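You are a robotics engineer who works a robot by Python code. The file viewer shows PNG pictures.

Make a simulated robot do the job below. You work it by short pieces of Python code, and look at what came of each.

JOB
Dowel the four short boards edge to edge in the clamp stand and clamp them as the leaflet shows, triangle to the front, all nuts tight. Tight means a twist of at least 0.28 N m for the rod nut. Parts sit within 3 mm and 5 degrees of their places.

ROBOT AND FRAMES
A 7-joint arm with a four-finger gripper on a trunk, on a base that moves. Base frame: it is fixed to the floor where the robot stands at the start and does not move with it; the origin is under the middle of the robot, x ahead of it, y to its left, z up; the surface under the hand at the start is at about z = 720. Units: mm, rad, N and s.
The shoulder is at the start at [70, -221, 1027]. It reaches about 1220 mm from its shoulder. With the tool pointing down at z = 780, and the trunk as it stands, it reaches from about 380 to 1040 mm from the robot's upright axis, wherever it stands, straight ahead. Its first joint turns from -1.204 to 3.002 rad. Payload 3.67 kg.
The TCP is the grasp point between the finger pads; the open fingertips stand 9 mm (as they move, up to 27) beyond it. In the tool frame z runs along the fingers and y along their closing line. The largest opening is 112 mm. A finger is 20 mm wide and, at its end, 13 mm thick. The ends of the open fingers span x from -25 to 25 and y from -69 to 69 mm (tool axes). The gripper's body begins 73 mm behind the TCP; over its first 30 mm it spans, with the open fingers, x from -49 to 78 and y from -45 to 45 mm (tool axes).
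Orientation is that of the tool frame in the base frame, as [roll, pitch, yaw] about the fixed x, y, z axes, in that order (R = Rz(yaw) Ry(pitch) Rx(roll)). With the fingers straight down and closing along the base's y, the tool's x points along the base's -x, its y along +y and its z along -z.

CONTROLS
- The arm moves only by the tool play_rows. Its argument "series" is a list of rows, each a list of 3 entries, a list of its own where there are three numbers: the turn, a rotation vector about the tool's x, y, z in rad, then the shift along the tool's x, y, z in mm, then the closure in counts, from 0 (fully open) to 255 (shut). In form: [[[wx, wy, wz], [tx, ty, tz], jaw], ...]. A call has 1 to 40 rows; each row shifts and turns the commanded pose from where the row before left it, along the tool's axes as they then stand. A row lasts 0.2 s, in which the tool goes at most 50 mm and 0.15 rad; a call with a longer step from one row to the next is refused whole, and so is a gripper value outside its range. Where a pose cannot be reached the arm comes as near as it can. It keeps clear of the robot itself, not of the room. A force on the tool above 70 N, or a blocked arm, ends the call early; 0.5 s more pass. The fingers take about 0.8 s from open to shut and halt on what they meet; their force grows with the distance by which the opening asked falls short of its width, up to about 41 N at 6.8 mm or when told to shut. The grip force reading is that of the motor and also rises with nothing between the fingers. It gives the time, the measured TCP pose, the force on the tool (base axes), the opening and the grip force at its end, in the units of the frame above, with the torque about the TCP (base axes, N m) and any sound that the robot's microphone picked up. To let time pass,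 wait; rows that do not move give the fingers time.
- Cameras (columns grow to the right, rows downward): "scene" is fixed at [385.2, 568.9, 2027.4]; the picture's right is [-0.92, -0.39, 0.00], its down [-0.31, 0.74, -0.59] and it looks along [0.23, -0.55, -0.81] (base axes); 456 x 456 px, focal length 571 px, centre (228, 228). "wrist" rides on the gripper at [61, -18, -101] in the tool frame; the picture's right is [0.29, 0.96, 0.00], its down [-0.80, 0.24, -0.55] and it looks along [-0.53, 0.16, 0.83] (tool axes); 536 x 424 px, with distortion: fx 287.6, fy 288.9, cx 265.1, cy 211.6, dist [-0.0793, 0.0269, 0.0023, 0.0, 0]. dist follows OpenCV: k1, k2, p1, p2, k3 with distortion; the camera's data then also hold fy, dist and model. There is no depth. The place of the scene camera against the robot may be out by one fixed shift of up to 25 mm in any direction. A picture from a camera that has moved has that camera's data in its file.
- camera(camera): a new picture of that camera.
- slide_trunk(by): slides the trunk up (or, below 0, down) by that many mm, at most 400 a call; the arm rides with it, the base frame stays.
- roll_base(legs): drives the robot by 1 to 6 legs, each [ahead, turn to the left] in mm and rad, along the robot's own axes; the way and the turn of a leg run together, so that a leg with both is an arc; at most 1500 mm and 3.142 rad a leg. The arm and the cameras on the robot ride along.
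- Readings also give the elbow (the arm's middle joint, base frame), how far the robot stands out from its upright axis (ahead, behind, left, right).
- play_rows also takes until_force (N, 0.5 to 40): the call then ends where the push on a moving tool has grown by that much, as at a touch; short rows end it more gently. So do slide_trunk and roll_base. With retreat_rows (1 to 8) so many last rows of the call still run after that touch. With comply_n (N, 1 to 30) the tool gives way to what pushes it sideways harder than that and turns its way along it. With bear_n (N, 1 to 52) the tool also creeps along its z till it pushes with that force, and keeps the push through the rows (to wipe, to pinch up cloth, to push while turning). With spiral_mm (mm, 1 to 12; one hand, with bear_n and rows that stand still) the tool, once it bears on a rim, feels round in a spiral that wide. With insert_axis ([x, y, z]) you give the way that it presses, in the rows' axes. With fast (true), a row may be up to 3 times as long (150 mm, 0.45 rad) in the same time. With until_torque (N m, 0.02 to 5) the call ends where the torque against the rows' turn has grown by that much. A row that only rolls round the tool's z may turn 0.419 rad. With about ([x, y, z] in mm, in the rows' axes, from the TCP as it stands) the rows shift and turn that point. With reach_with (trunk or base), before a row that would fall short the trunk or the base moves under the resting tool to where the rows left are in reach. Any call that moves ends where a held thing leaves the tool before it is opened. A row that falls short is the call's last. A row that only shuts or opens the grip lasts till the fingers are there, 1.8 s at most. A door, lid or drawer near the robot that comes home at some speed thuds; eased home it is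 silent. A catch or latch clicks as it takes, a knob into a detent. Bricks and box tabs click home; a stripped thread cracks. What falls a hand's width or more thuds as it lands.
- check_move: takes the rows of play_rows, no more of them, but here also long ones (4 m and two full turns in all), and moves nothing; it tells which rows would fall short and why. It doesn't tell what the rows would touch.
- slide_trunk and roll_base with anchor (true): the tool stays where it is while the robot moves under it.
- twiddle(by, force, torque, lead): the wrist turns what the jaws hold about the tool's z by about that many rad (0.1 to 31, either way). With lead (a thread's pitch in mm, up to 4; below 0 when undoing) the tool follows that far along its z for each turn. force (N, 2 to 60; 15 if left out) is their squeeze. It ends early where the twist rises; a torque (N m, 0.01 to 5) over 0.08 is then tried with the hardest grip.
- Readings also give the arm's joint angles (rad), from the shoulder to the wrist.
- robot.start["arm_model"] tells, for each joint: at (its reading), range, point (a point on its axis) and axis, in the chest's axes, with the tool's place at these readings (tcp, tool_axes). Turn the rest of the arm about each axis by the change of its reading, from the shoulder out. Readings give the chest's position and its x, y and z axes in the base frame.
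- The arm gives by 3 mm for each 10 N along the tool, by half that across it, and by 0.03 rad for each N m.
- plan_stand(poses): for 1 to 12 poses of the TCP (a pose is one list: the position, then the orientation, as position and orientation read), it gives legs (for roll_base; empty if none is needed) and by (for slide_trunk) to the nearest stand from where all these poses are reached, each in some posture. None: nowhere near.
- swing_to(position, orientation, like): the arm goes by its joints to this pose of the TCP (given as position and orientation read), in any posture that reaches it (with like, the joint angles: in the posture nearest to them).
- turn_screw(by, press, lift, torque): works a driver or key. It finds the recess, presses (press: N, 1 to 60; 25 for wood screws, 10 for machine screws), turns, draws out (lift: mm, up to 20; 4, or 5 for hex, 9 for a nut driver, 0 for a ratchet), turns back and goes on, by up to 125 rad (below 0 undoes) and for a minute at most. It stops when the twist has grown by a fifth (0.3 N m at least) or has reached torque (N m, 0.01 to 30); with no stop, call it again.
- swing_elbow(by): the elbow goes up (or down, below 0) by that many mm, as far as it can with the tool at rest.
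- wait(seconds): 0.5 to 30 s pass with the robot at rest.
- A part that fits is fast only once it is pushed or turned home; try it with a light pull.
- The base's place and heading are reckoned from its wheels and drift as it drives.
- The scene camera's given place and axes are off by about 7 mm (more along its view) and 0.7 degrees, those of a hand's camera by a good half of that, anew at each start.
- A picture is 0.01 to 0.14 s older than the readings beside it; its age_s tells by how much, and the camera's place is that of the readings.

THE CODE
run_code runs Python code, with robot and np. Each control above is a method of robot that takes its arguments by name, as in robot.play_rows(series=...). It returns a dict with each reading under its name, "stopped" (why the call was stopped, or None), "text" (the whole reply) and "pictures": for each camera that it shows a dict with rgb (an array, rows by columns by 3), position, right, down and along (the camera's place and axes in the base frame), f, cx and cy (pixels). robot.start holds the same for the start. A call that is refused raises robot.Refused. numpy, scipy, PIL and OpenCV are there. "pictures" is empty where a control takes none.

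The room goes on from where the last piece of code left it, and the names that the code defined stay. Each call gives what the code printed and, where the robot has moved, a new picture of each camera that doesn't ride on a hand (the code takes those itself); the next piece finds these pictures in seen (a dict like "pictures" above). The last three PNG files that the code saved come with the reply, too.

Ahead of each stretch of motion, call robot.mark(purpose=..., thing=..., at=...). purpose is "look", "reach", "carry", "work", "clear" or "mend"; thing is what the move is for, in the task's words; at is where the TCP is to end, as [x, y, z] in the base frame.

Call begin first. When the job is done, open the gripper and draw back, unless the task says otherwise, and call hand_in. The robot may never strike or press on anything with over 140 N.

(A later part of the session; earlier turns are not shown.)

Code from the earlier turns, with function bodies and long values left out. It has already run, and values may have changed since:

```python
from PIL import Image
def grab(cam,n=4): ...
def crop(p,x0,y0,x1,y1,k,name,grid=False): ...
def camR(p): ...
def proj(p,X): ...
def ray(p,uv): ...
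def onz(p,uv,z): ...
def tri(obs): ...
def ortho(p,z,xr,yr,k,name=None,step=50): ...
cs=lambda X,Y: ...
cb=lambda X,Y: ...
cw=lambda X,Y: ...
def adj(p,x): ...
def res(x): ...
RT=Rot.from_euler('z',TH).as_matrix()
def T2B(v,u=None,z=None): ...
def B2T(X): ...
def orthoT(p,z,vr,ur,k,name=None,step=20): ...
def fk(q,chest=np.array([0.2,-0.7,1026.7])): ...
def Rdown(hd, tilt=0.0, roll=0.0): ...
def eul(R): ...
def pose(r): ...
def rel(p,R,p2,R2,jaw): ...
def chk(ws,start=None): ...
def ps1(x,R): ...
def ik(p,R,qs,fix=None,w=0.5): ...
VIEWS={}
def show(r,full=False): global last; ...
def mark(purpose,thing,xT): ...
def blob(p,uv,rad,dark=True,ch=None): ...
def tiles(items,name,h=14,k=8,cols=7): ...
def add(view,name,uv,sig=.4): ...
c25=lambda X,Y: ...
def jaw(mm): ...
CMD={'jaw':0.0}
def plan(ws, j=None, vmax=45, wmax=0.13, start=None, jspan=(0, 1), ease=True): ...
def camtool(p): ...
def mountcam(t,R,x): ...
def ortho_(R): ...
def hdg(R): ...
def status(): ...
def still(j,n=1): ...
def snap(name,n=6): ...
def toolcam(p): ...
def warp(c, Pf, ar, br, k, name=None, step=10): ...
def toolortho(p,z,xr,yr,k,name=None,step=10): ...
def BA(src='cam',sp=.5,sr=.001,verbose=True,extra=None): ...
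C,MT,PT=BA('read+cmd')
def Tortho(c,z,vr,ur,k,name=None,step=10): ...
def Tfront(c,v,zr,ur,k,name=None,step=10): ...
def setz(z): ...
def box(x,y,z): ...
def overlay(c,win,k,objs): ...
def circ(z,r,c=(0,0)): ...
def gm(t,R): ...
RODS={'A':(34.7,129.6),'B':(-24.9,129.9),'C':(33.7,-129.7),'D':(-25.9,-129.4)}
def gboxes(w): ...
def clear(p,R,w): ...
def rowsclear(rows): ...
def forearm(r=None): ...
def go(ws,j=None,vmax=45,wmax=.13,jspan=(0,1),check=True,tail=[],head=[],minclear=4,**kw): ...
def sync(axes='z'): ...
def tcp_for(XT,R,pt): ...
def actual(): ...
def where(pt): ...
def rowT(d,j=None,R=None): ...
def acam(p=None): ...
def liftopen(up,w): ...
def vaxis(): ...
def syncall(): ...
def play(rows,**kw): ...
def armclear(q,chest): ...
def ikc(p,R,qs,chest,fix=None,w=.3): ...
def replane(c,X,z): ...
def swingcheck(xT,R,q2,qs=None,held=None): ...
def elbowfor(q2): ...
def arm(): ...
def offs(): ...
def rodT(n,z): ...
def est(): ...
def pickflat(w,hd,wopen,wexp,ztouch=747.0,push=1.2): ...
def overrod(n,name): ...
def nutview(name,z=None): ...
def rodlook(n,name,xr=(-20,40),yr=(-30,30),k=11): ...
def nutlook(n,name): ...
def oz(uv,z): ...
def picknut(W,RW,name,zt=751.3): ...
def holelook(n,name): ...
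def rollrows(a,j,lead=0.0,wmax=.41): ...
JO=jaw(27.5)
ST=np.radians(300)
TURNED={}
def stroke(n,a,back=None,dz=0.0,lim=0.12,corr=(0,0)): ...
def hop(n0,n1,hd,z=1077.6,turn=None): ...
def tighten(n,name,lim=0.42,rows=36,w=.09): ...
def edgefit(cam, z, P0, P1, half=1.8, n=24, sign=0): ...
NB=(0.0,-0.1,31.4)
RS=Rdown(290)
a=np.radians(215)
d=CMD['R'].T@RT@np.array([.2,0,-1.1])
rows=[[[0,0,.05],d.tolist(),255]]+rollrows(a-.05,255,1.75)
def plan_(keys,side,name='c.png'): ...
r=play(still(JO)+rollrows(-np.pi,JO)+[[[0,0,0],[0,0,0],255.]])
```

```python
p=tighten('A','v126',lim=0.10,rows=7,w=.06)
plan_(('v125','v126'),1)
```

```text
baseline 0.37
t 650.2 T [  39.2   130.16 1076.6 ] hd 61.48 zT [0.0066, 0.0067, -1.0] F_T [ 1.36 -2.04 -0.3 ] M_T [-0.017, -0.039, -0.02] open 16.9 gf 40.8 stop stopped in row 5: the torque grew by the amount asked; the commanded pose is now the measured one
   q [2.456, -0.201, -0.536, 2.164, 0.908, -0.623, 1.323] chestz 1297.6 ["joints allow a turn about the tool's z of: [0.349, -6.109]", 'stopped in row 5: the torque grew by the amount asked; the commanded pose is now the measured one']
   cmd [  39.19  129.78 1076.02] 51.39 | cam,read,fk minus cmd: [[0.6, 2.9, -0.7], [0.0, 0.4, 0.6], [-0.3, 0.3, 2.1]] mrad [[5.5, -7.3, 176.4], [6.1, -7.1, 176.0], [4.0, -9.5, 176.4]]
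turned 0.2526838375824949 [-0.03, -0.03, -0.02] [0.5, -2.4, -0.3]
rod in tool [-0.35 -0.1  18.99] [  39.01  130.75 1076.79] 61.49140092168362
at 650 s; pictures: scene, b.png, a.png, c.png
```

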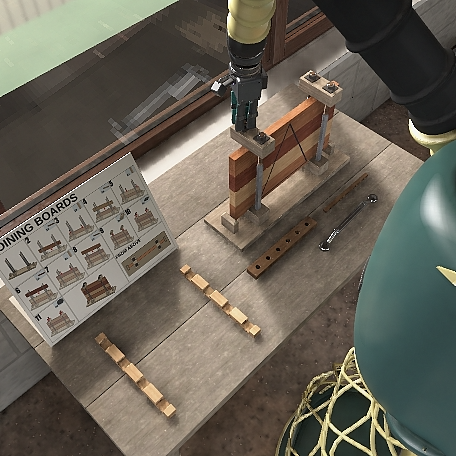

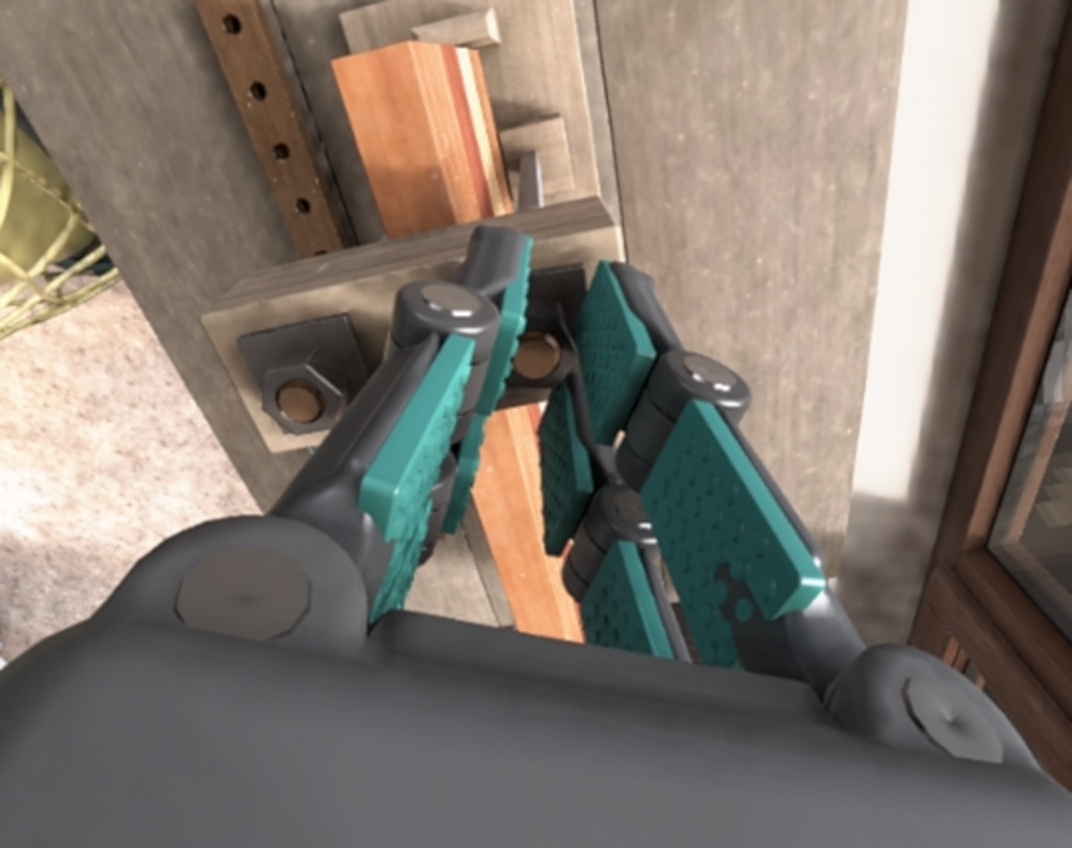

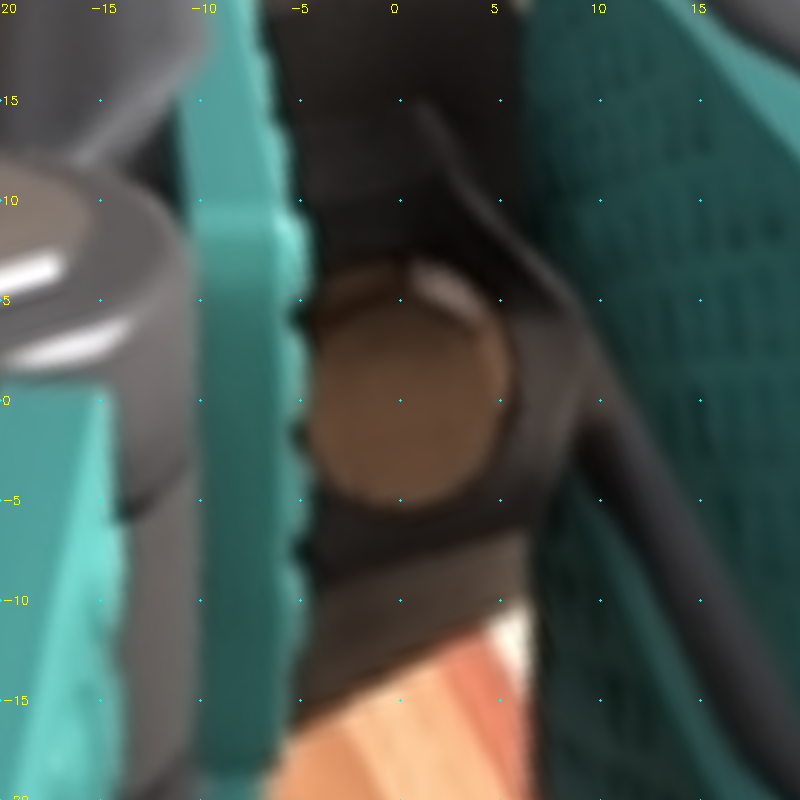

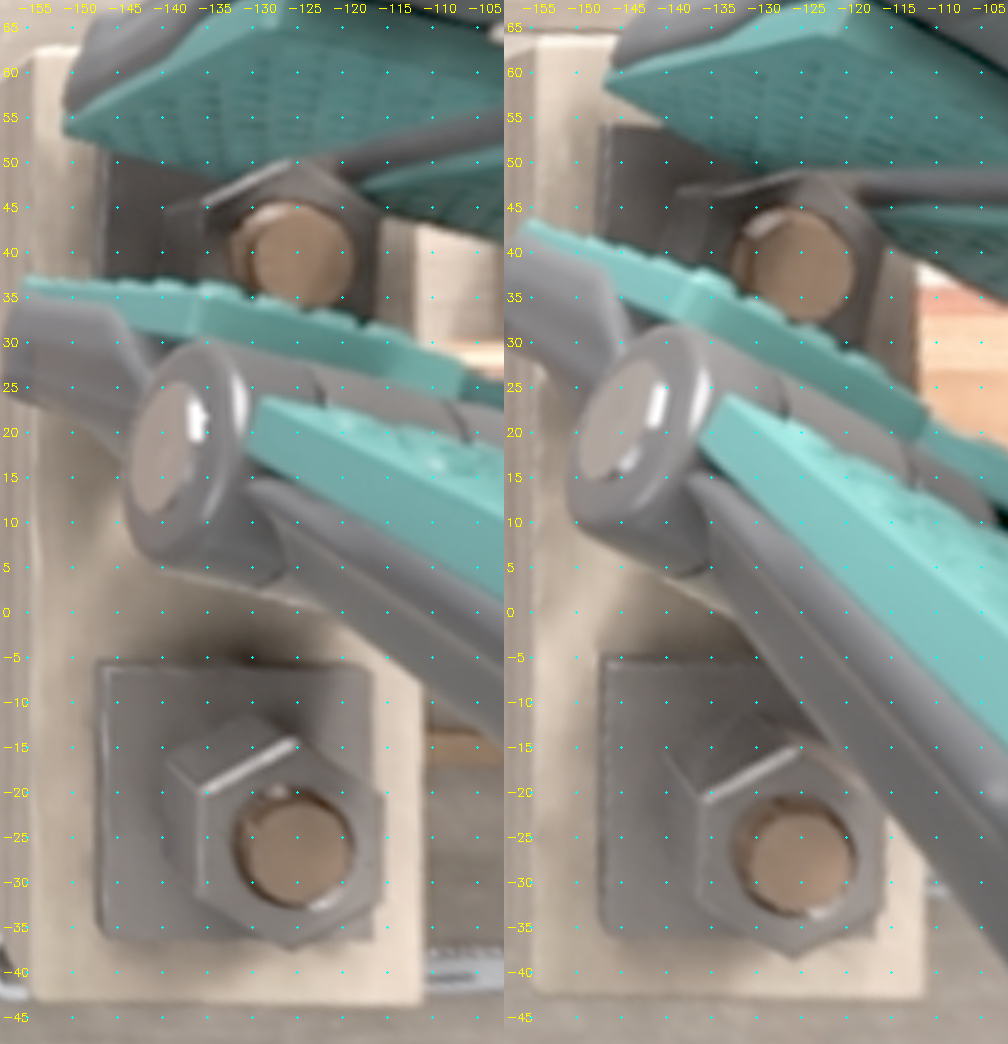

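```python
def hopfast(n0,n1,turn,z=1077.8):
    t=B2T(CMD['p']); h0=hdg(CMD['R']); R0=Rdown(h0); head=[rel(CMD['p'],CMD['R'],CMD['p'],R0,jaw(29.5))]
    a,b=t[:2],np.array(RODS[n1]); L=np.linalg.norm(b-a); nl=int(np.ceil(L/40))+5
    sm=lambda n:(1-np.cos(np.pi*np.arange(1,n+1)/n))/2
    zz=np.r_[t[2]+(1101-t[2])*sm(4),np.full(nl,1101.),1101+(z-1101)*sm(4)]; ff=np.r_[np.zeros(4),sm(nl),np.ones(4)]; n=len(zz)
    w=np.r_[.4,.8,np.ones(n-5),.7,.3,0]; hh=h0+turn*np.cumsum(w)/w.sum()
    rows=[]; p0,Rp=CMD['p'],R0
    for i in range(n):
        p1=T2B([*(a+(b-a)*ff[i]),zz[i]]); R1=Rdown(hh[i]); rows.append(rel(p0,Rp,p1,R1,jaw(29.5))); p0,Rp=p1,R1
    mr=max(np.linalg.norm(x[0]) for x in rows); print('rows',n,'max roll',mr, robot.check_move(series=head+rows)['text'])
    play(head); return play(rows,fast=True) if mr>.15 else play(rows)
mark('reach','rod nut',(RODS['B'][0],RODS['B'][1],1077.8))
RODS['B']=np.array([-20.9,130.3])
r=hopfast('A','B',329.0-hdg(CMD['R']))
p=nutlook('B','v127')
```

```text
rows 15 max roll 0.3826971992880406 every row is in reach
t 651.0 T [  38.77  130.42 1077.1 ] hd 61.48 zT [0.0014, -0.0008, -1.0] F_T [0.44 0.5  0.3 ] M_T [-0.017, 0.015, -0.01] open 29.5 gf 0.1 stop None
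   q [2.45, -0.208, -0.541, 2.161, 0.901, -0.634, 1.332] chestz 1297.6 ["joints allow a turn about the tool's z of: [0.349, -6.109]"]
   cmd [  39.01  130.75 1076.79] 61.49 | cam,read,fk minus cmd: [[-0.4, -0.2, -0.3], [-0.2, -0.3, 0.3], [-1.5, -1.4, 1.2]] mrad [[-1.4, 0.1, -0.3], [-0.8, -1.4, -0.3], [-0.3, 0.0, -1.0]]
t 654.3 T [ -20.78  129.12 1078.5 ] hd 329.46 zT [-0.0029, 0.001, -1.0] F_T [ 1.15  0.36 -0.2 ] M_T [-0.024, -0.021, -0.03] open 29.5 gf 0.1 stop None
   q [2.752, 0.592, -0.065, 2.299, -1.018, -0.611, -1.614] chestz 1297.6 ["joints allow a turn about the tool's z of: [4.887, -1.571]"]
   cmd [ -20.9  130.3 1077.8] 329.0 | cam,read,fk minus cmd: [[-0.2, 0.8, -1.0], [0.1, -1.2, 0.7], [-1.5, -1.4, 0.1]] mrad [[3.4, 2.1, 3.5], [1.0, 2.9, 8.0], [2.4, 3.1, 6.0]]
rod in tool [ 0.28 -1.03 20.12] [ -21.61  129.51 1077.92] 329.33432948570095
at 654 s; pictures: scene, b.png, a.png
```

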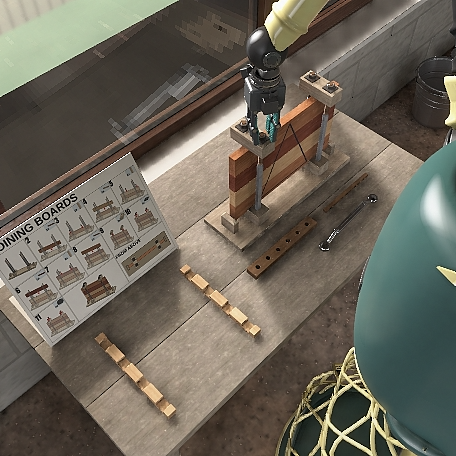

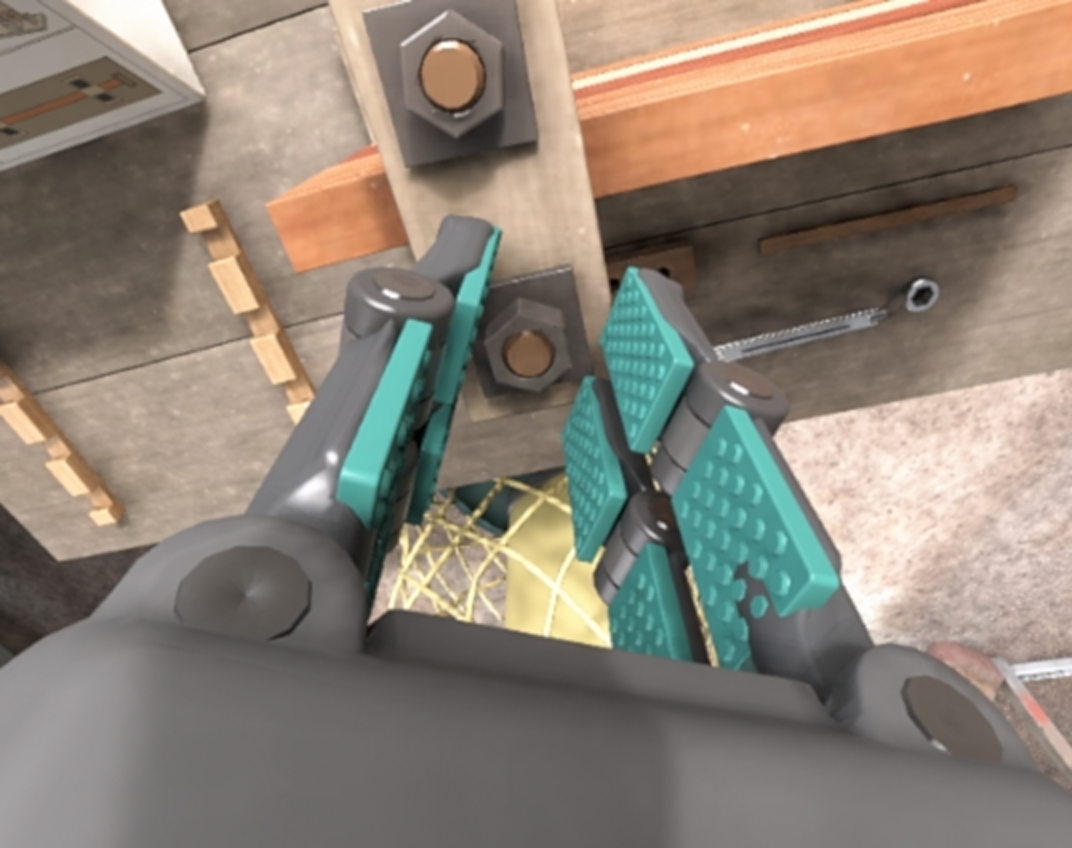

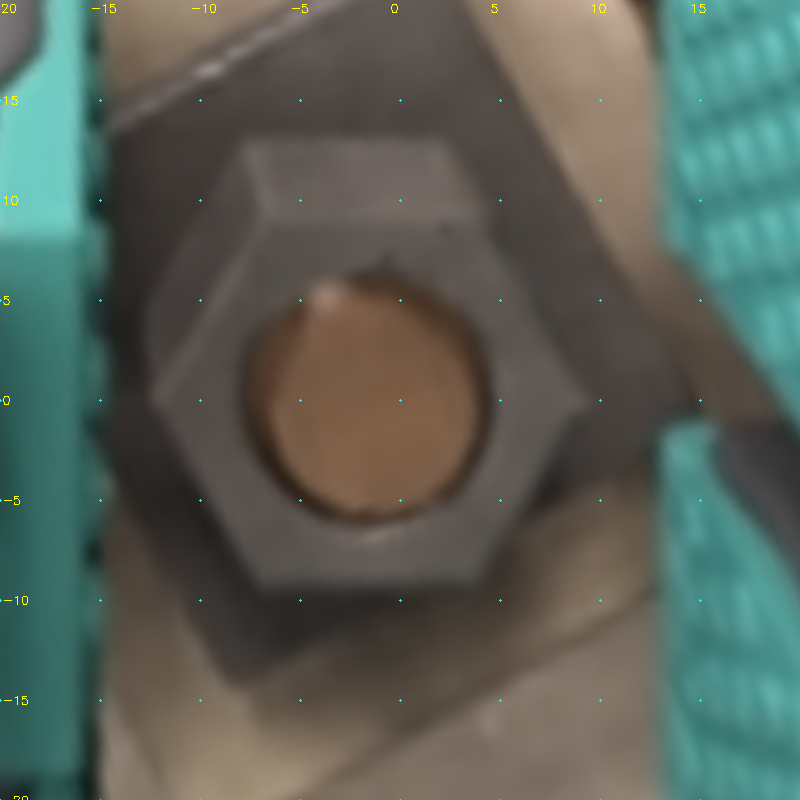

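```python
mark('work','rod nut',(RODS['B'][0],RODS['B'][1],1077))
r=play([[[0,0,0],[-0.3,-0.8,0.2],jaw(21)]]+still(255)); print(r['moment'],r['force'])
p=tighten('B','v128',lim=0.46-r['moment'][2],rows=38,w=.118)
plan_(('v127','v128'),1)
```

```text
t 655.7 T [ -21.7   130.58 1077.7 ] hd 329.35 zT [-0.0037, 0.0015, -1.0] F_T [-0.27 -1.19  0.3 ] M_T [0.019, -0.046, -0.02] open 16.2 gf 41.7 stop None
   q [2.751, 0.59, -0.061, 2.297, -1.016, -0.613, -1.614] chestz 1297.6 ["joints allow a turn about the tool's z of: [4.887, -1.571]"]
   cmd [ -20.75  131.14 1077.6 ] 329.0 | cam,read,fk minus cmd: [[0.1, 1.8, -0.7], [-1.0, -0.6, 0.1], [-0.7, -0.9, 1.3]] mrad [[2.1, 3.1, 3.3], [1.5, 3.7, 6.0], [1.4, 2.0, 7.2]]
[0.0, -0.05, -0.02] [-0.7, -1.0, 0.3]
baseline -0.02
t 665.2 T [ -21.2   131.21 1076.7 ] hd 72.94 zT [-0.004, -0.0009, -1.0] F_T [-1.26 -5.69  0.3 ] M_T [-0.06, 0.041, 0.4] open 16.3 gf 41.3 stop None
   q [2.543, -0.166, -0.466, 2.297, 0.864, -0.515, 1.138] chestz 1297.9 ["joints allow a turn about the tool's z of: [0.349, -6.109]"]
   cmd [ -20.75  131.14 1076.35] 72.09 | cam,read,fk minus cmd: [[-0.1, 2.0, -0.1], [-0.5, 0.1, 0.3], [-1.2, -1.0, 0.7]] mrad [[-1.9, 4.1, 15.1], [-0.8, 4.0, 14.8], [-0.8, 4.6, 15.6]]
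turned 4.4743678962377365 [-0.04, 0.06, 0.4] [-3.3, -4.8, 0.3]
rod in tool [-0.73  1.01 18.98] [ -21.57  131.32 1076.78] 72.95468790449681
at 665 s; pictures: scene, b.png, a.png, c.png
```

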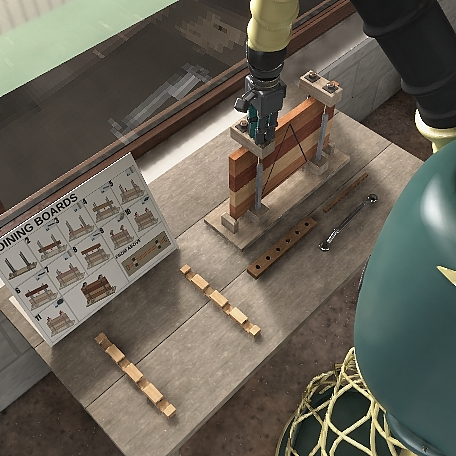

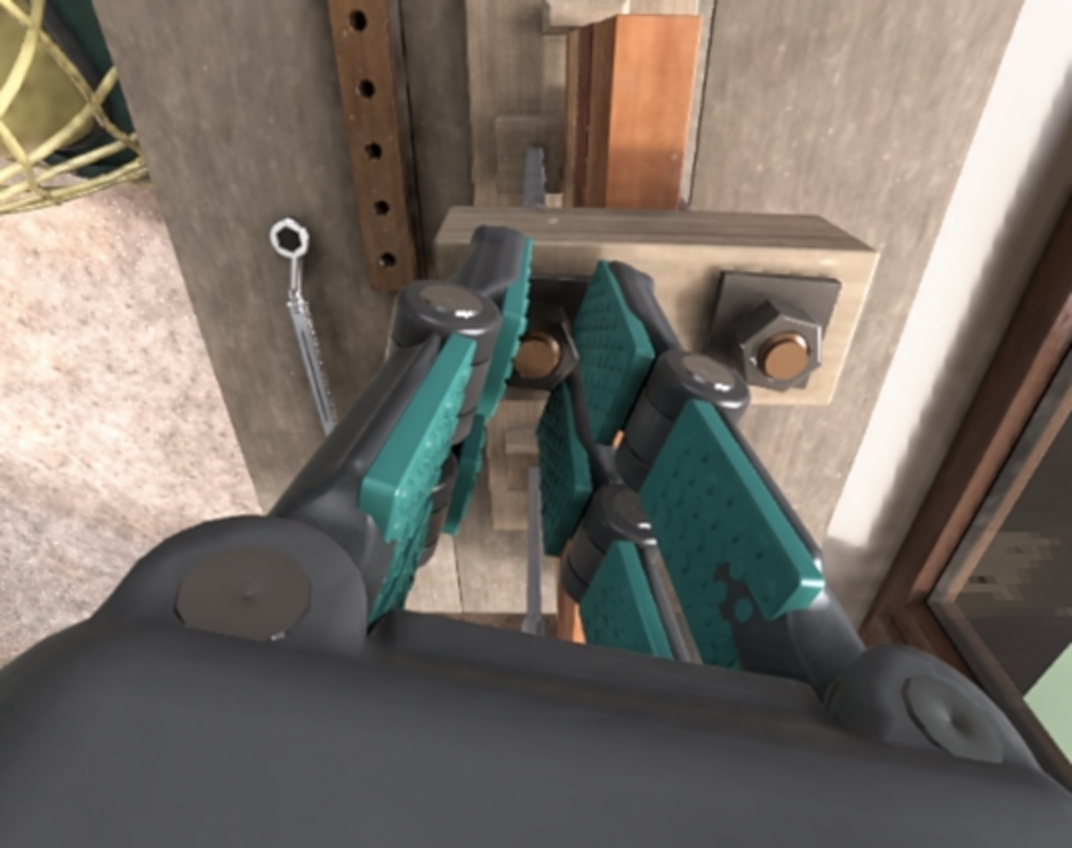

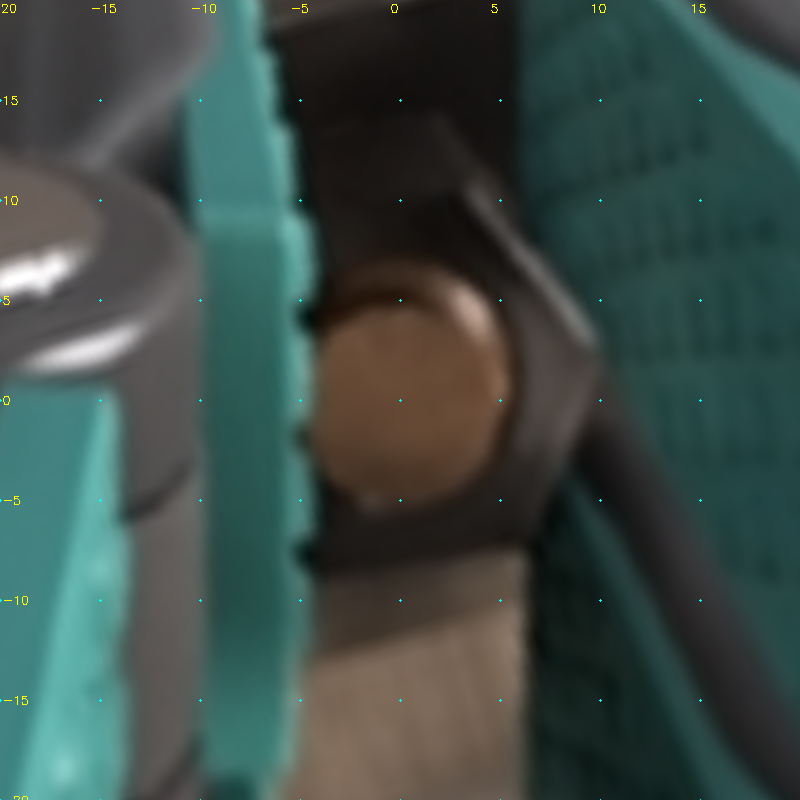

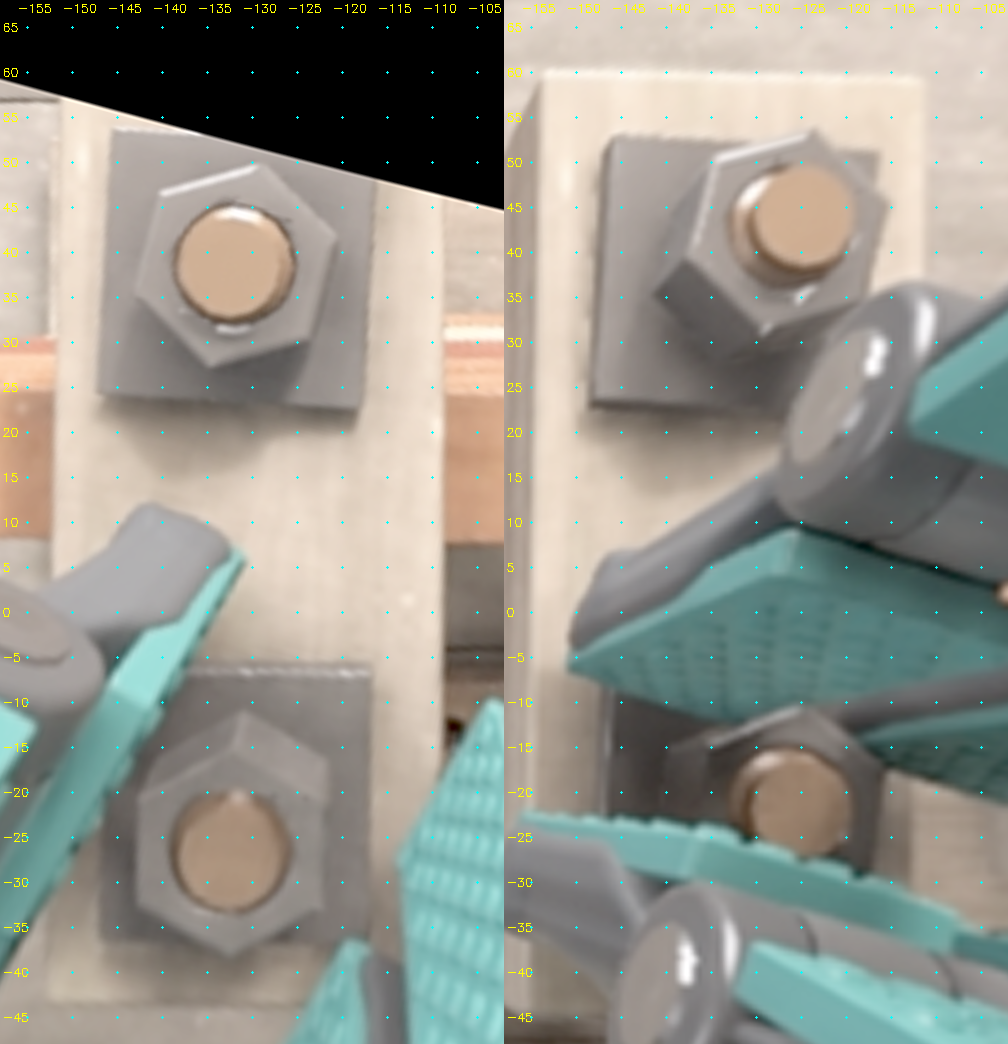

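```python
q=snap('v128b',20); q['act']=VIEWS['v128']['act']
for k in('v127','v128b'):
    q=VIEWS[k]; g=(255*(q['rgb']/255.)**.6).astype(np.uint8); cam=dict(mountcam(*q['act'],MT),rgb=g); print(k)
    if k=='v127':
        print(' A near',edgefit(cam,1046.2,(24.2,145),(22.8,120),1.2)); print(' A left',edgefit(cam,1046.2,(26,147.1),(52,145.6),1.2)); print(' A right',edgefit(cam,1046.2,(24,118.2),(46,116.6),1.2))
        print(' B back',edgefit(cam,1046.2,(-5.8,136),(-6.1,118),1)); print(' B right',edgefit(cam,1046.2,(-35,117),(-8,116.8),1.2))
        print(' caul right',edgefit(cam,1042,(-10,108.5),(40,108.2),2.5)); print(' board',edgefit(cam,1007,(8-15,100),(8-15,20),4))
    else:
        print(' A back',edgefit(cam,1046.2,(53,145),(51,117.5),1.2)); print(' A left',edgefit(cam,1046.2,(25,148.3),(51,146.8),1.5))
        print(' B left',edgefit(cam,1046.2,(-22,146.8),(-9,146.4),1.5)); print(' caul back',edgefit(cam,1042.2,(63,151),(62.5,110),2.5)); print(' caul left',edgefit(cam,1042.2,(15,153),(60,152.5),2.5))
Tortho(cam,1046.2,(-30,-2),(112,156),28,'a.png',5);
cam=dict(mountcam(*VIEWS['v127']['act'],MT),rgb=VIEWS['v127']['rgb']); Tortho(cam,1057.8,(-30,47),(120,141),14,'b.png',5);
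```

```text
v127
 A near (-93.38, array([ 23.48, 132.5 ]), 0.082)
 A left (-3.26, array([ 39.01, 146.57]), 0.045)
 A right (-3.23, array([ 34.96, 116.87]), 0.044)
 B back (-90.26, array([ -5.82, 127.  ]), 0.45)
 B right (-0.38, array([-21.5, 116.8]), 0.039)
 caul right (-0.06, array([ 15.  , 108.68]), 0.045)
 board (-86.39, array([-5., 60.]), 1.353)
v128b
 A back (-93.29, array([ 52.27, 131.23]), 0.142)
 A left (-3.33, array([ 38.03, 148.01]), 0.033)
 B left (-4.62, array([-15.51, 146.25]), 0.069)
 caul back (-91.31, array([ 62.48, 130.5 ]), 0.054)
 caul left (-1.24, array([ 37.51, 153.22]), 0.078)
at 665 s; pictures: a.png, b.png
```

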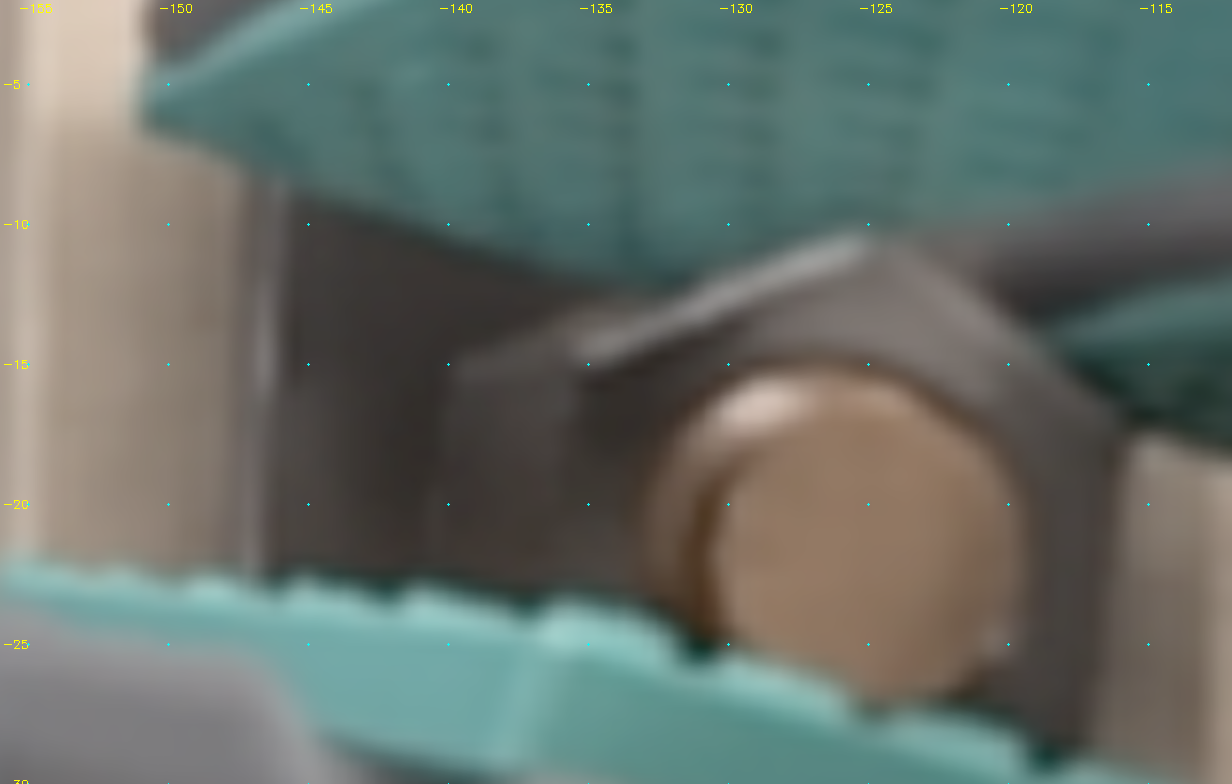

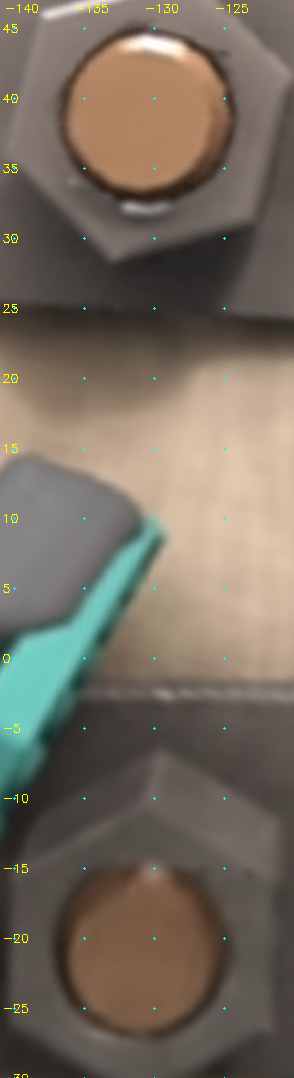

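```python
mark('clear','rod nut',(RODS['B'][0],RODS['B'][1],1077))
r=play(still(jaw(52)))
p=nutlook('B','v129'); q=snap('v129b',20); q['act']=p['act']
g=(255*(q['rgb']/255.)**.6).astype(np.uint8); cam=dict(mountcam(*q['act'],MT),rgb=g)
Tortho(cam,1046.2,(-48,68),(102,158),10,'c.png',5);
print(' B left',edgefit(cam,1046.2,(-34,147.5),(-8,145.7),1.5)); print(' B back',edgefit(cam,1046.2,(-5.5,144),(-7.3,118),1.5)); print(' B front',edgefit(cam,1046.2,(-35.3,146),(-37.2,120),1.5))
print(' A back',edgefit(cam,1046.2,(53,145),(51,117.5),1.2)); print(' A left',edgefit(cam,1046.2,(25,148.3),(51,146.8),1.5)); print(' caul left',edgefit(cam,1042.2,(-40,154),(60,152.5),2.5))
```

```text
t 666.8 T [ -21.1   131.25 1077.  ] hd 72.82 zT [-0.005, -0.0006, -1.0] F_T [0.74 0.3  0.  ] M_T [-0.006, -0.013, 0.0] open 52.0 gf 0.0 stop None
   q [2.543, -0.166, -0.468, 2.295, 0.864, -0.517, 1.14] chestz 1297.9 ['mean force: [-0.31, 0.26, 0.38]', "joints allow a turn about the tool's z of: [0.349, -6.109]"]
   cmd [ -20.75  131.14 1076.35] 72.09 | cam,read,fk minus cmd: [[-0.1, 2.1, 0.2], [-0.4, 0.1, 0.6], [-0.2, -1.0, 1.6]] mrad [[-1.7, 4.0, 12.2], [-0.5, 5.0, 12.8], [-0.4, 3.2, 13.0]]
rod in tool [-0.87  0.68 19.45] [ -21.22  131.35 1077.25] 72.81288121877971
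 B left (-3.96, array([-20.92, 147.8 ]), 0.0)
 B back (-93.37, array([ -7.46, 131.07]), 0.064)
 B front (-94.01, array([-37.11, 133.06]), 0.064)
 A back (-93.57, array([ 52.55, 131.21]), 0.184)
 A left (-3.4, array([ 38.03, 148.02]), 0.03)
 caul left (-1.16, array([ 10.01, 153.79]), 0.045)
at 667 s; pictures: scene, b.png, a.png, c.png
```

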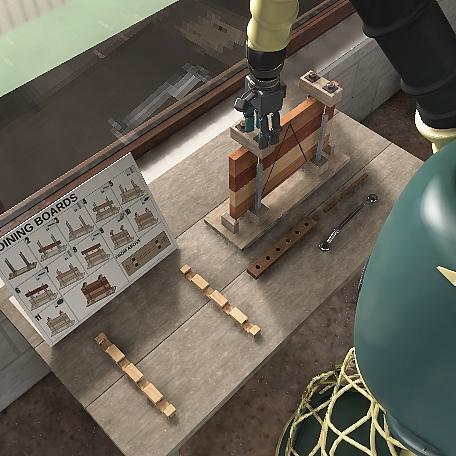

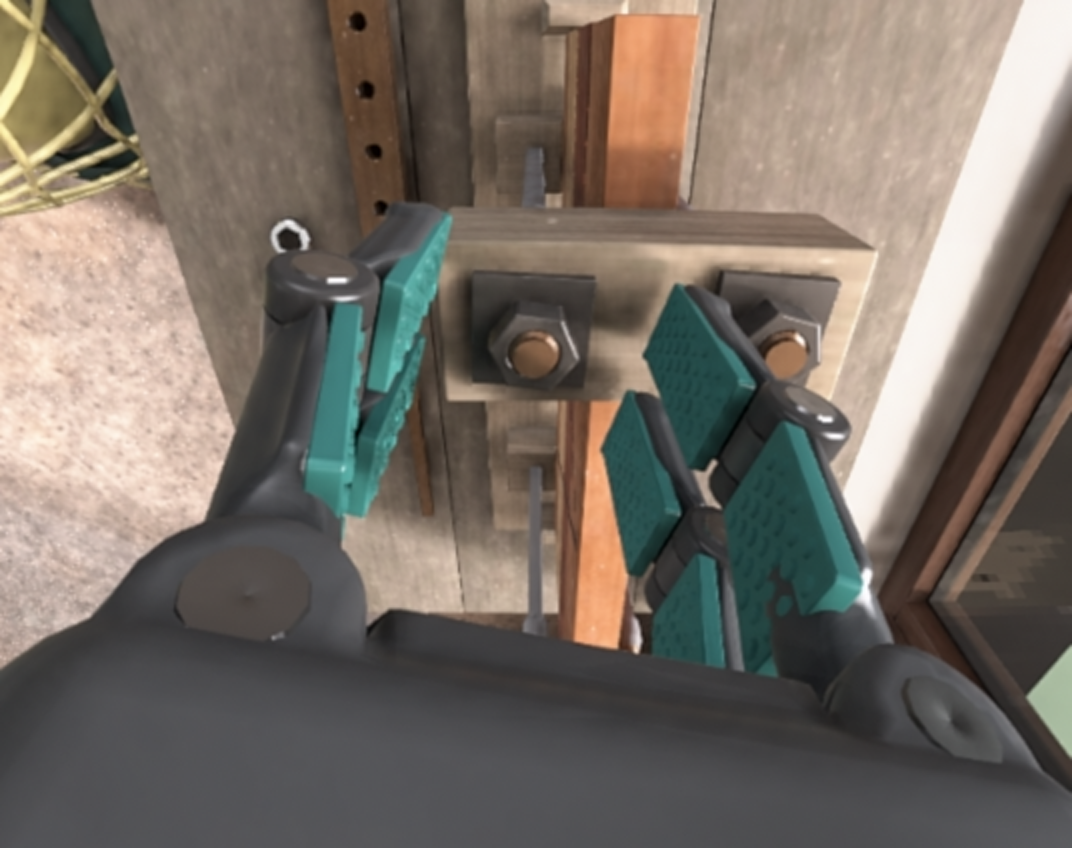

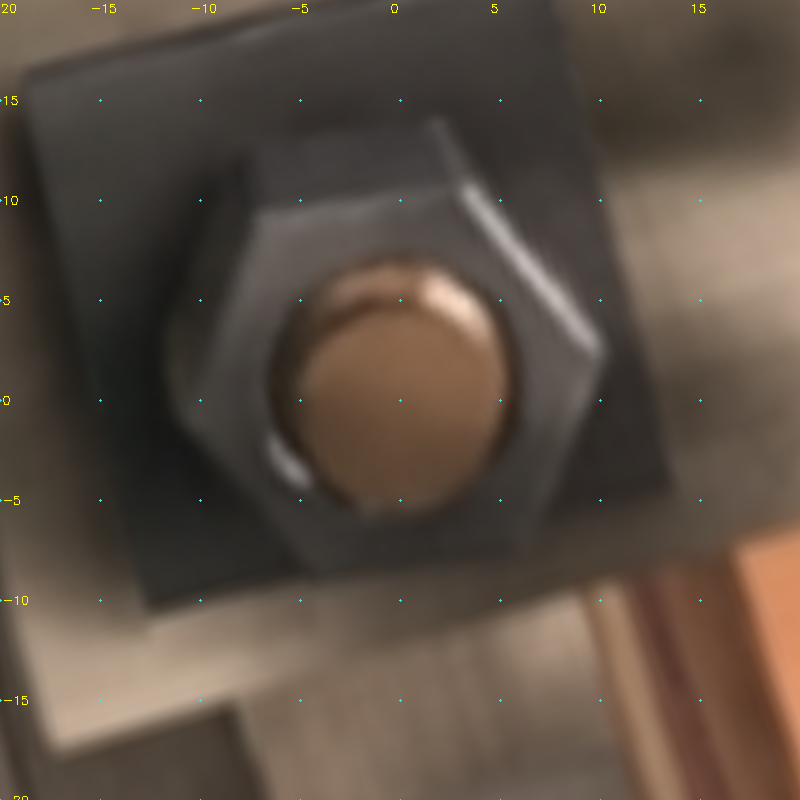

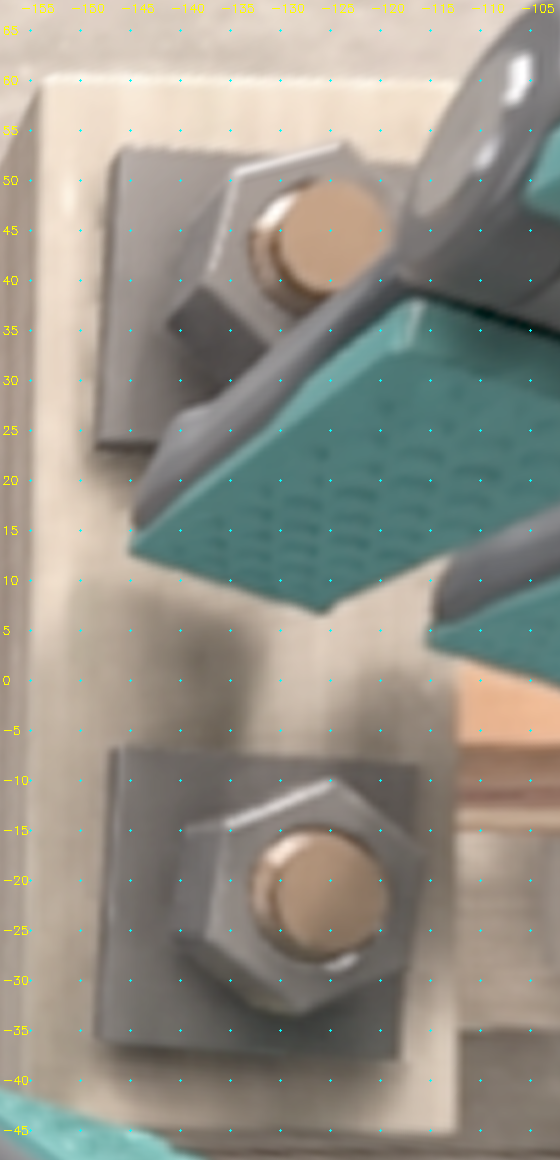

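```python
syncall(); CMD['jaw']=jaw(52); t=B2T(CMD['p']); h0=hdg(CMD['R']); b=RODS['D']; RD=Rdown(118.3)
mark('reach','rod nut',(b[0],b[1],1077.5))
r=go([((t[0],t[1],1100),Rdown(h0+2)),((t[0],t[1]-35,1108),Rdown(h0+9)),((b[0],b[1]+35,1108),Rdown(112)),((b[0],b[1],1100),Rdown(117.5)),((b[0],b[1],1078),RD)],j=jaw(36),jspan=(.2,.8),vmax=32,minclear=-99)
p=nutlook('D','v130'); plan_(('v130',),-1)
```

```text
rows 11 rod clearance (-6.0, 'tip', 0)
t 669.5 T [ -23.6  -128.71 1079.3 ] hd 117.57 zT [0.0019, -0.0001, -1.0] F_T [-0.15  0.37  0.3 ] M_T [-0.006, 0.041, 0.03] open 36.1 gf 0.2 stop None
   q [2.681, 0.312, -0.791, 2.187, 0.298, -0.433, 0.368] chestz 1298.0 ["joints allow a turn about the tool's z of: [3.491, -4.189]"]
   cmd [ -21.4 -128.8 1078. ] 118.3 | cam,read,fk minus cmd: [[-2.0, 0.9, 0.2], [-2.2, 0.1, 1.3], [-2.7, -0.1, 2.6]] mrad [[-1.8, -0.9, -13.3], [-0.1, -1.9, -12.8], [0.1, -1.3, -10.9]]
   forearm clearance 194.8
rod in tool [-1.23  2.16 21.68] [ -23.91 -128.7  1079.48] 117.5955859760874
at 669 s; pictures: scene, b.png, a.png, c.png
```

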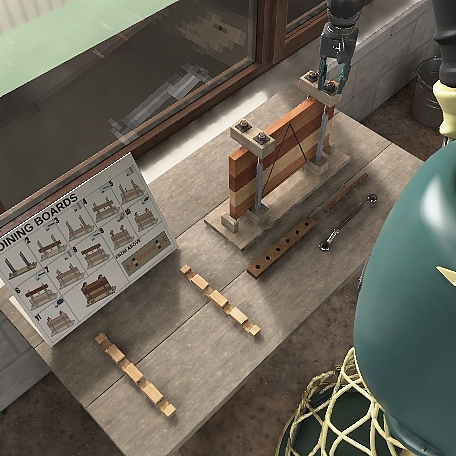

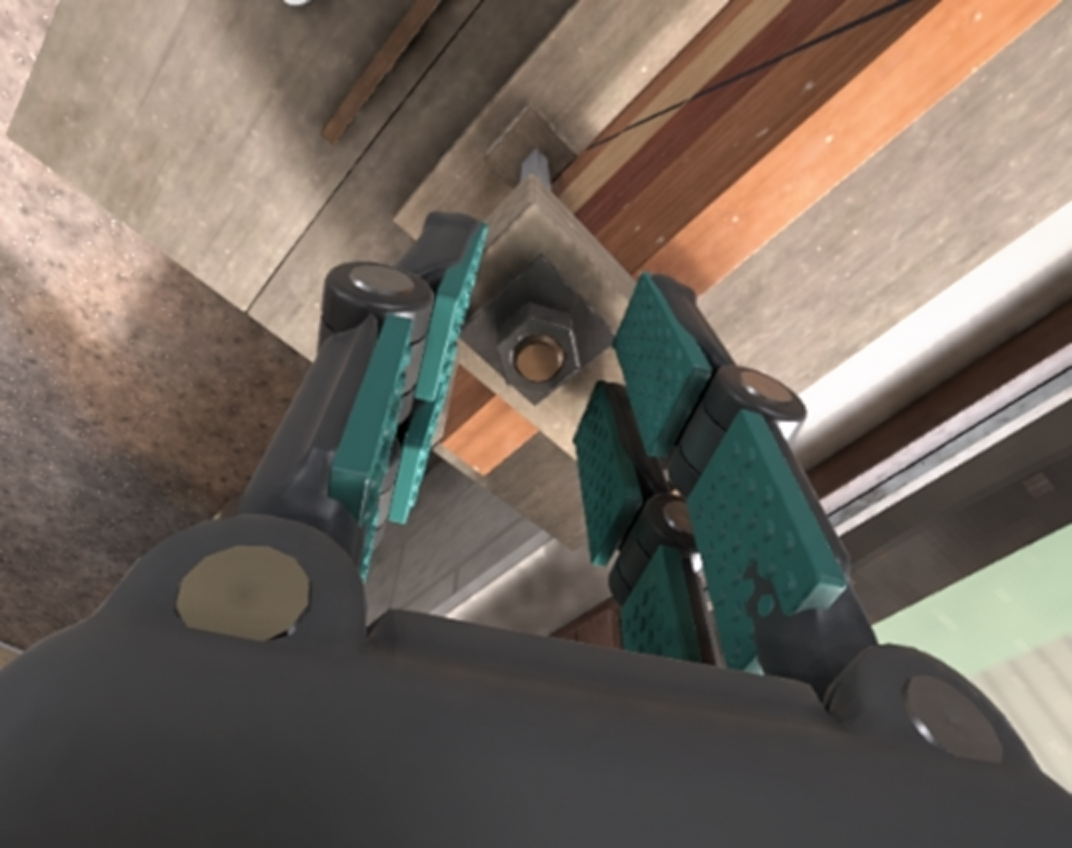

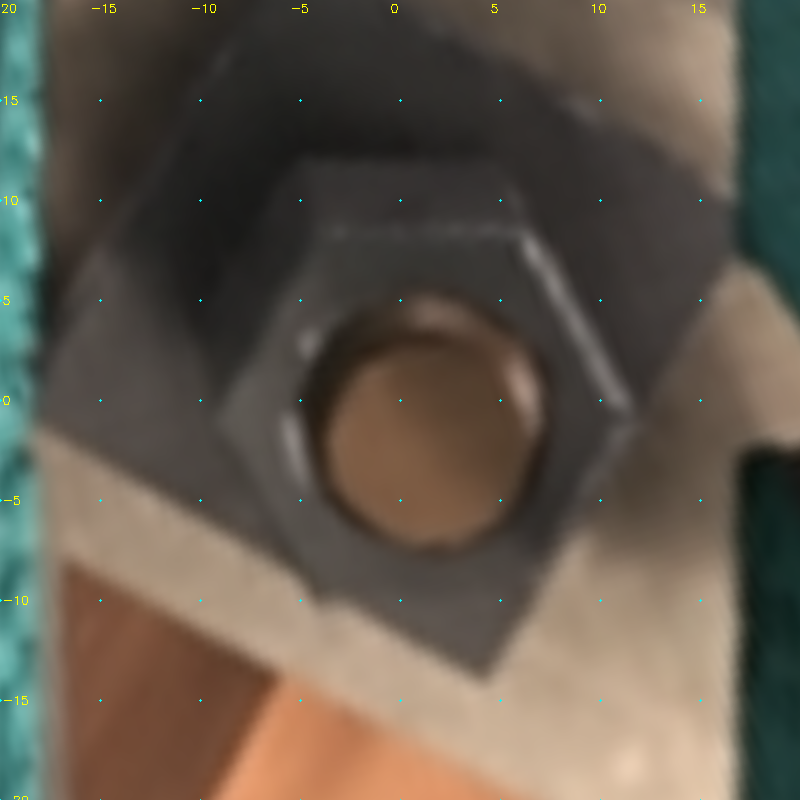

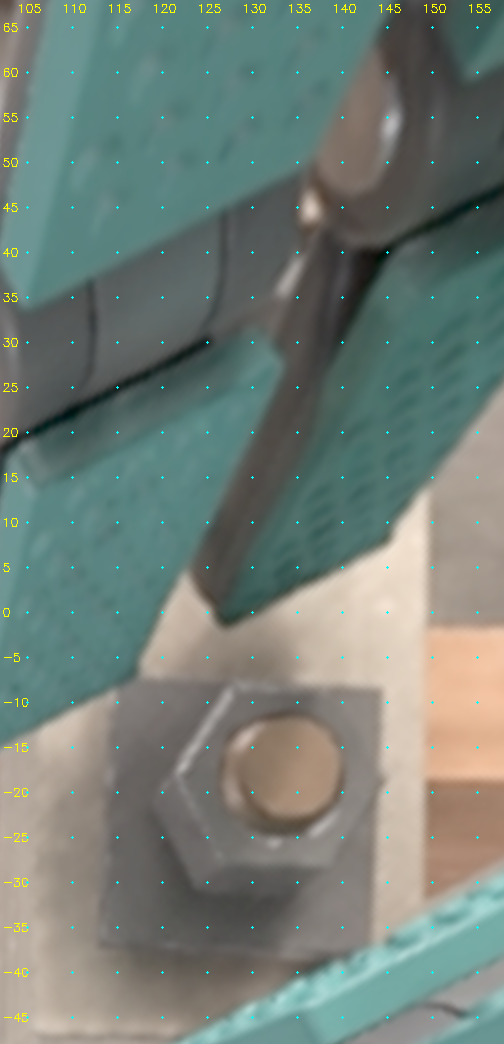

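```python
mark('work','rod nut',(b[0],b[1],1077.3))
r=play([[[0,0,0],[-1.3,1.3,1.6],jaw(24)]]+still(255)); print(r['moment'],r['force'])
p=tighten('D','v131',lim=0.41-r['moment'][2],rows=24,w=.05)
ims=[]
for k in('v130','v131'):
    q=VIEWS[k]; g=(255*(q['rgb']/255.)**.5).astype(np.uint8); cam=dict(mountcam(*q['act'],MT),rgb=g); ims.append(Tortho(cam,1055.3,(-42,0),(-150,-108),15,None,5))
Image.fromarray(np.hstack(ims)).save('c.png')
```

```text
t 670.1 T [ -20.35 -129.02 1078.2 ] hd 117.57 zT [0.0028, -0.0019, -1.0] F_T [ 0.43 -1.87  3.  ] M_T [-0.006, -0.013, 0.0] open 16.0 gf 40.5 stop None
   q [2.677, 0.314, -0.789, 2.183, 0.298, -0.431, 0.37] chestz 1298.0 ["joints allow a turn about the tool's z of: [3.491, -4.189]"]
   cmd [ -19.64 -129.33 1076.4 ] 118.3 | cam,read,fk minus cmd: [[-2.3, 0.5, 0.9], [-0.7, 0.3, 1.8], [-2.4, -0.4, 2.8]] mrad [[-2.4, -2.7, -14.1], [-1.9, -2.8, -12.7], [-1.8, -2.2, -11.6]]
[-0.01, -0.01, 0.0] [-0.3, -1.9, 3.0]
baseline 0.0
t 672.1 T [ -20.26 -128.98 1078.1 ] hd 108.52 zT [0.0015, -0.0027, -1.0] F_T [0.63 0.58 0.1 ] M_T [0.094, 0.06, -0.04] open 16.5 gf 41.0 stop stopped in row 4: the torque grew by the amount asked; the commanded pose is now the measured one
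   q [2.656, 0.293, -0.799, 2.183, 0.37, -0.44, 0.463] chestz 1297.9 ["joints allow a turn about the tool's z of: [3.316, -4.363]", 'stopped in row 4: the torque grew by the amount asked; the commanded pose is now the measured one']
   cmd [ -19.64 -129.33 1076.07] 49.55 | cam,read,fk minus cmd: [[-2.2, 1.9, 0.6], [-0.6, 0.3, 2.0], [-1.9, -0.0, 3.4]] mrad [[-3.5, -0.3, 1027.2], [-3.2, -0.0, 1029.2], [-4.8, -0.5, 1031.5]]
turned 0.15783149779485284 [0.11, 0.02, -0.04] [0.8, 0.3, 0.1]
rod in tool [ 0.05 -0.06 20.43] [ -21.37 -128.77 1078.23] 108.52069865737862
at 672 s; pictures: scene, b.png, a.png, c.png
```

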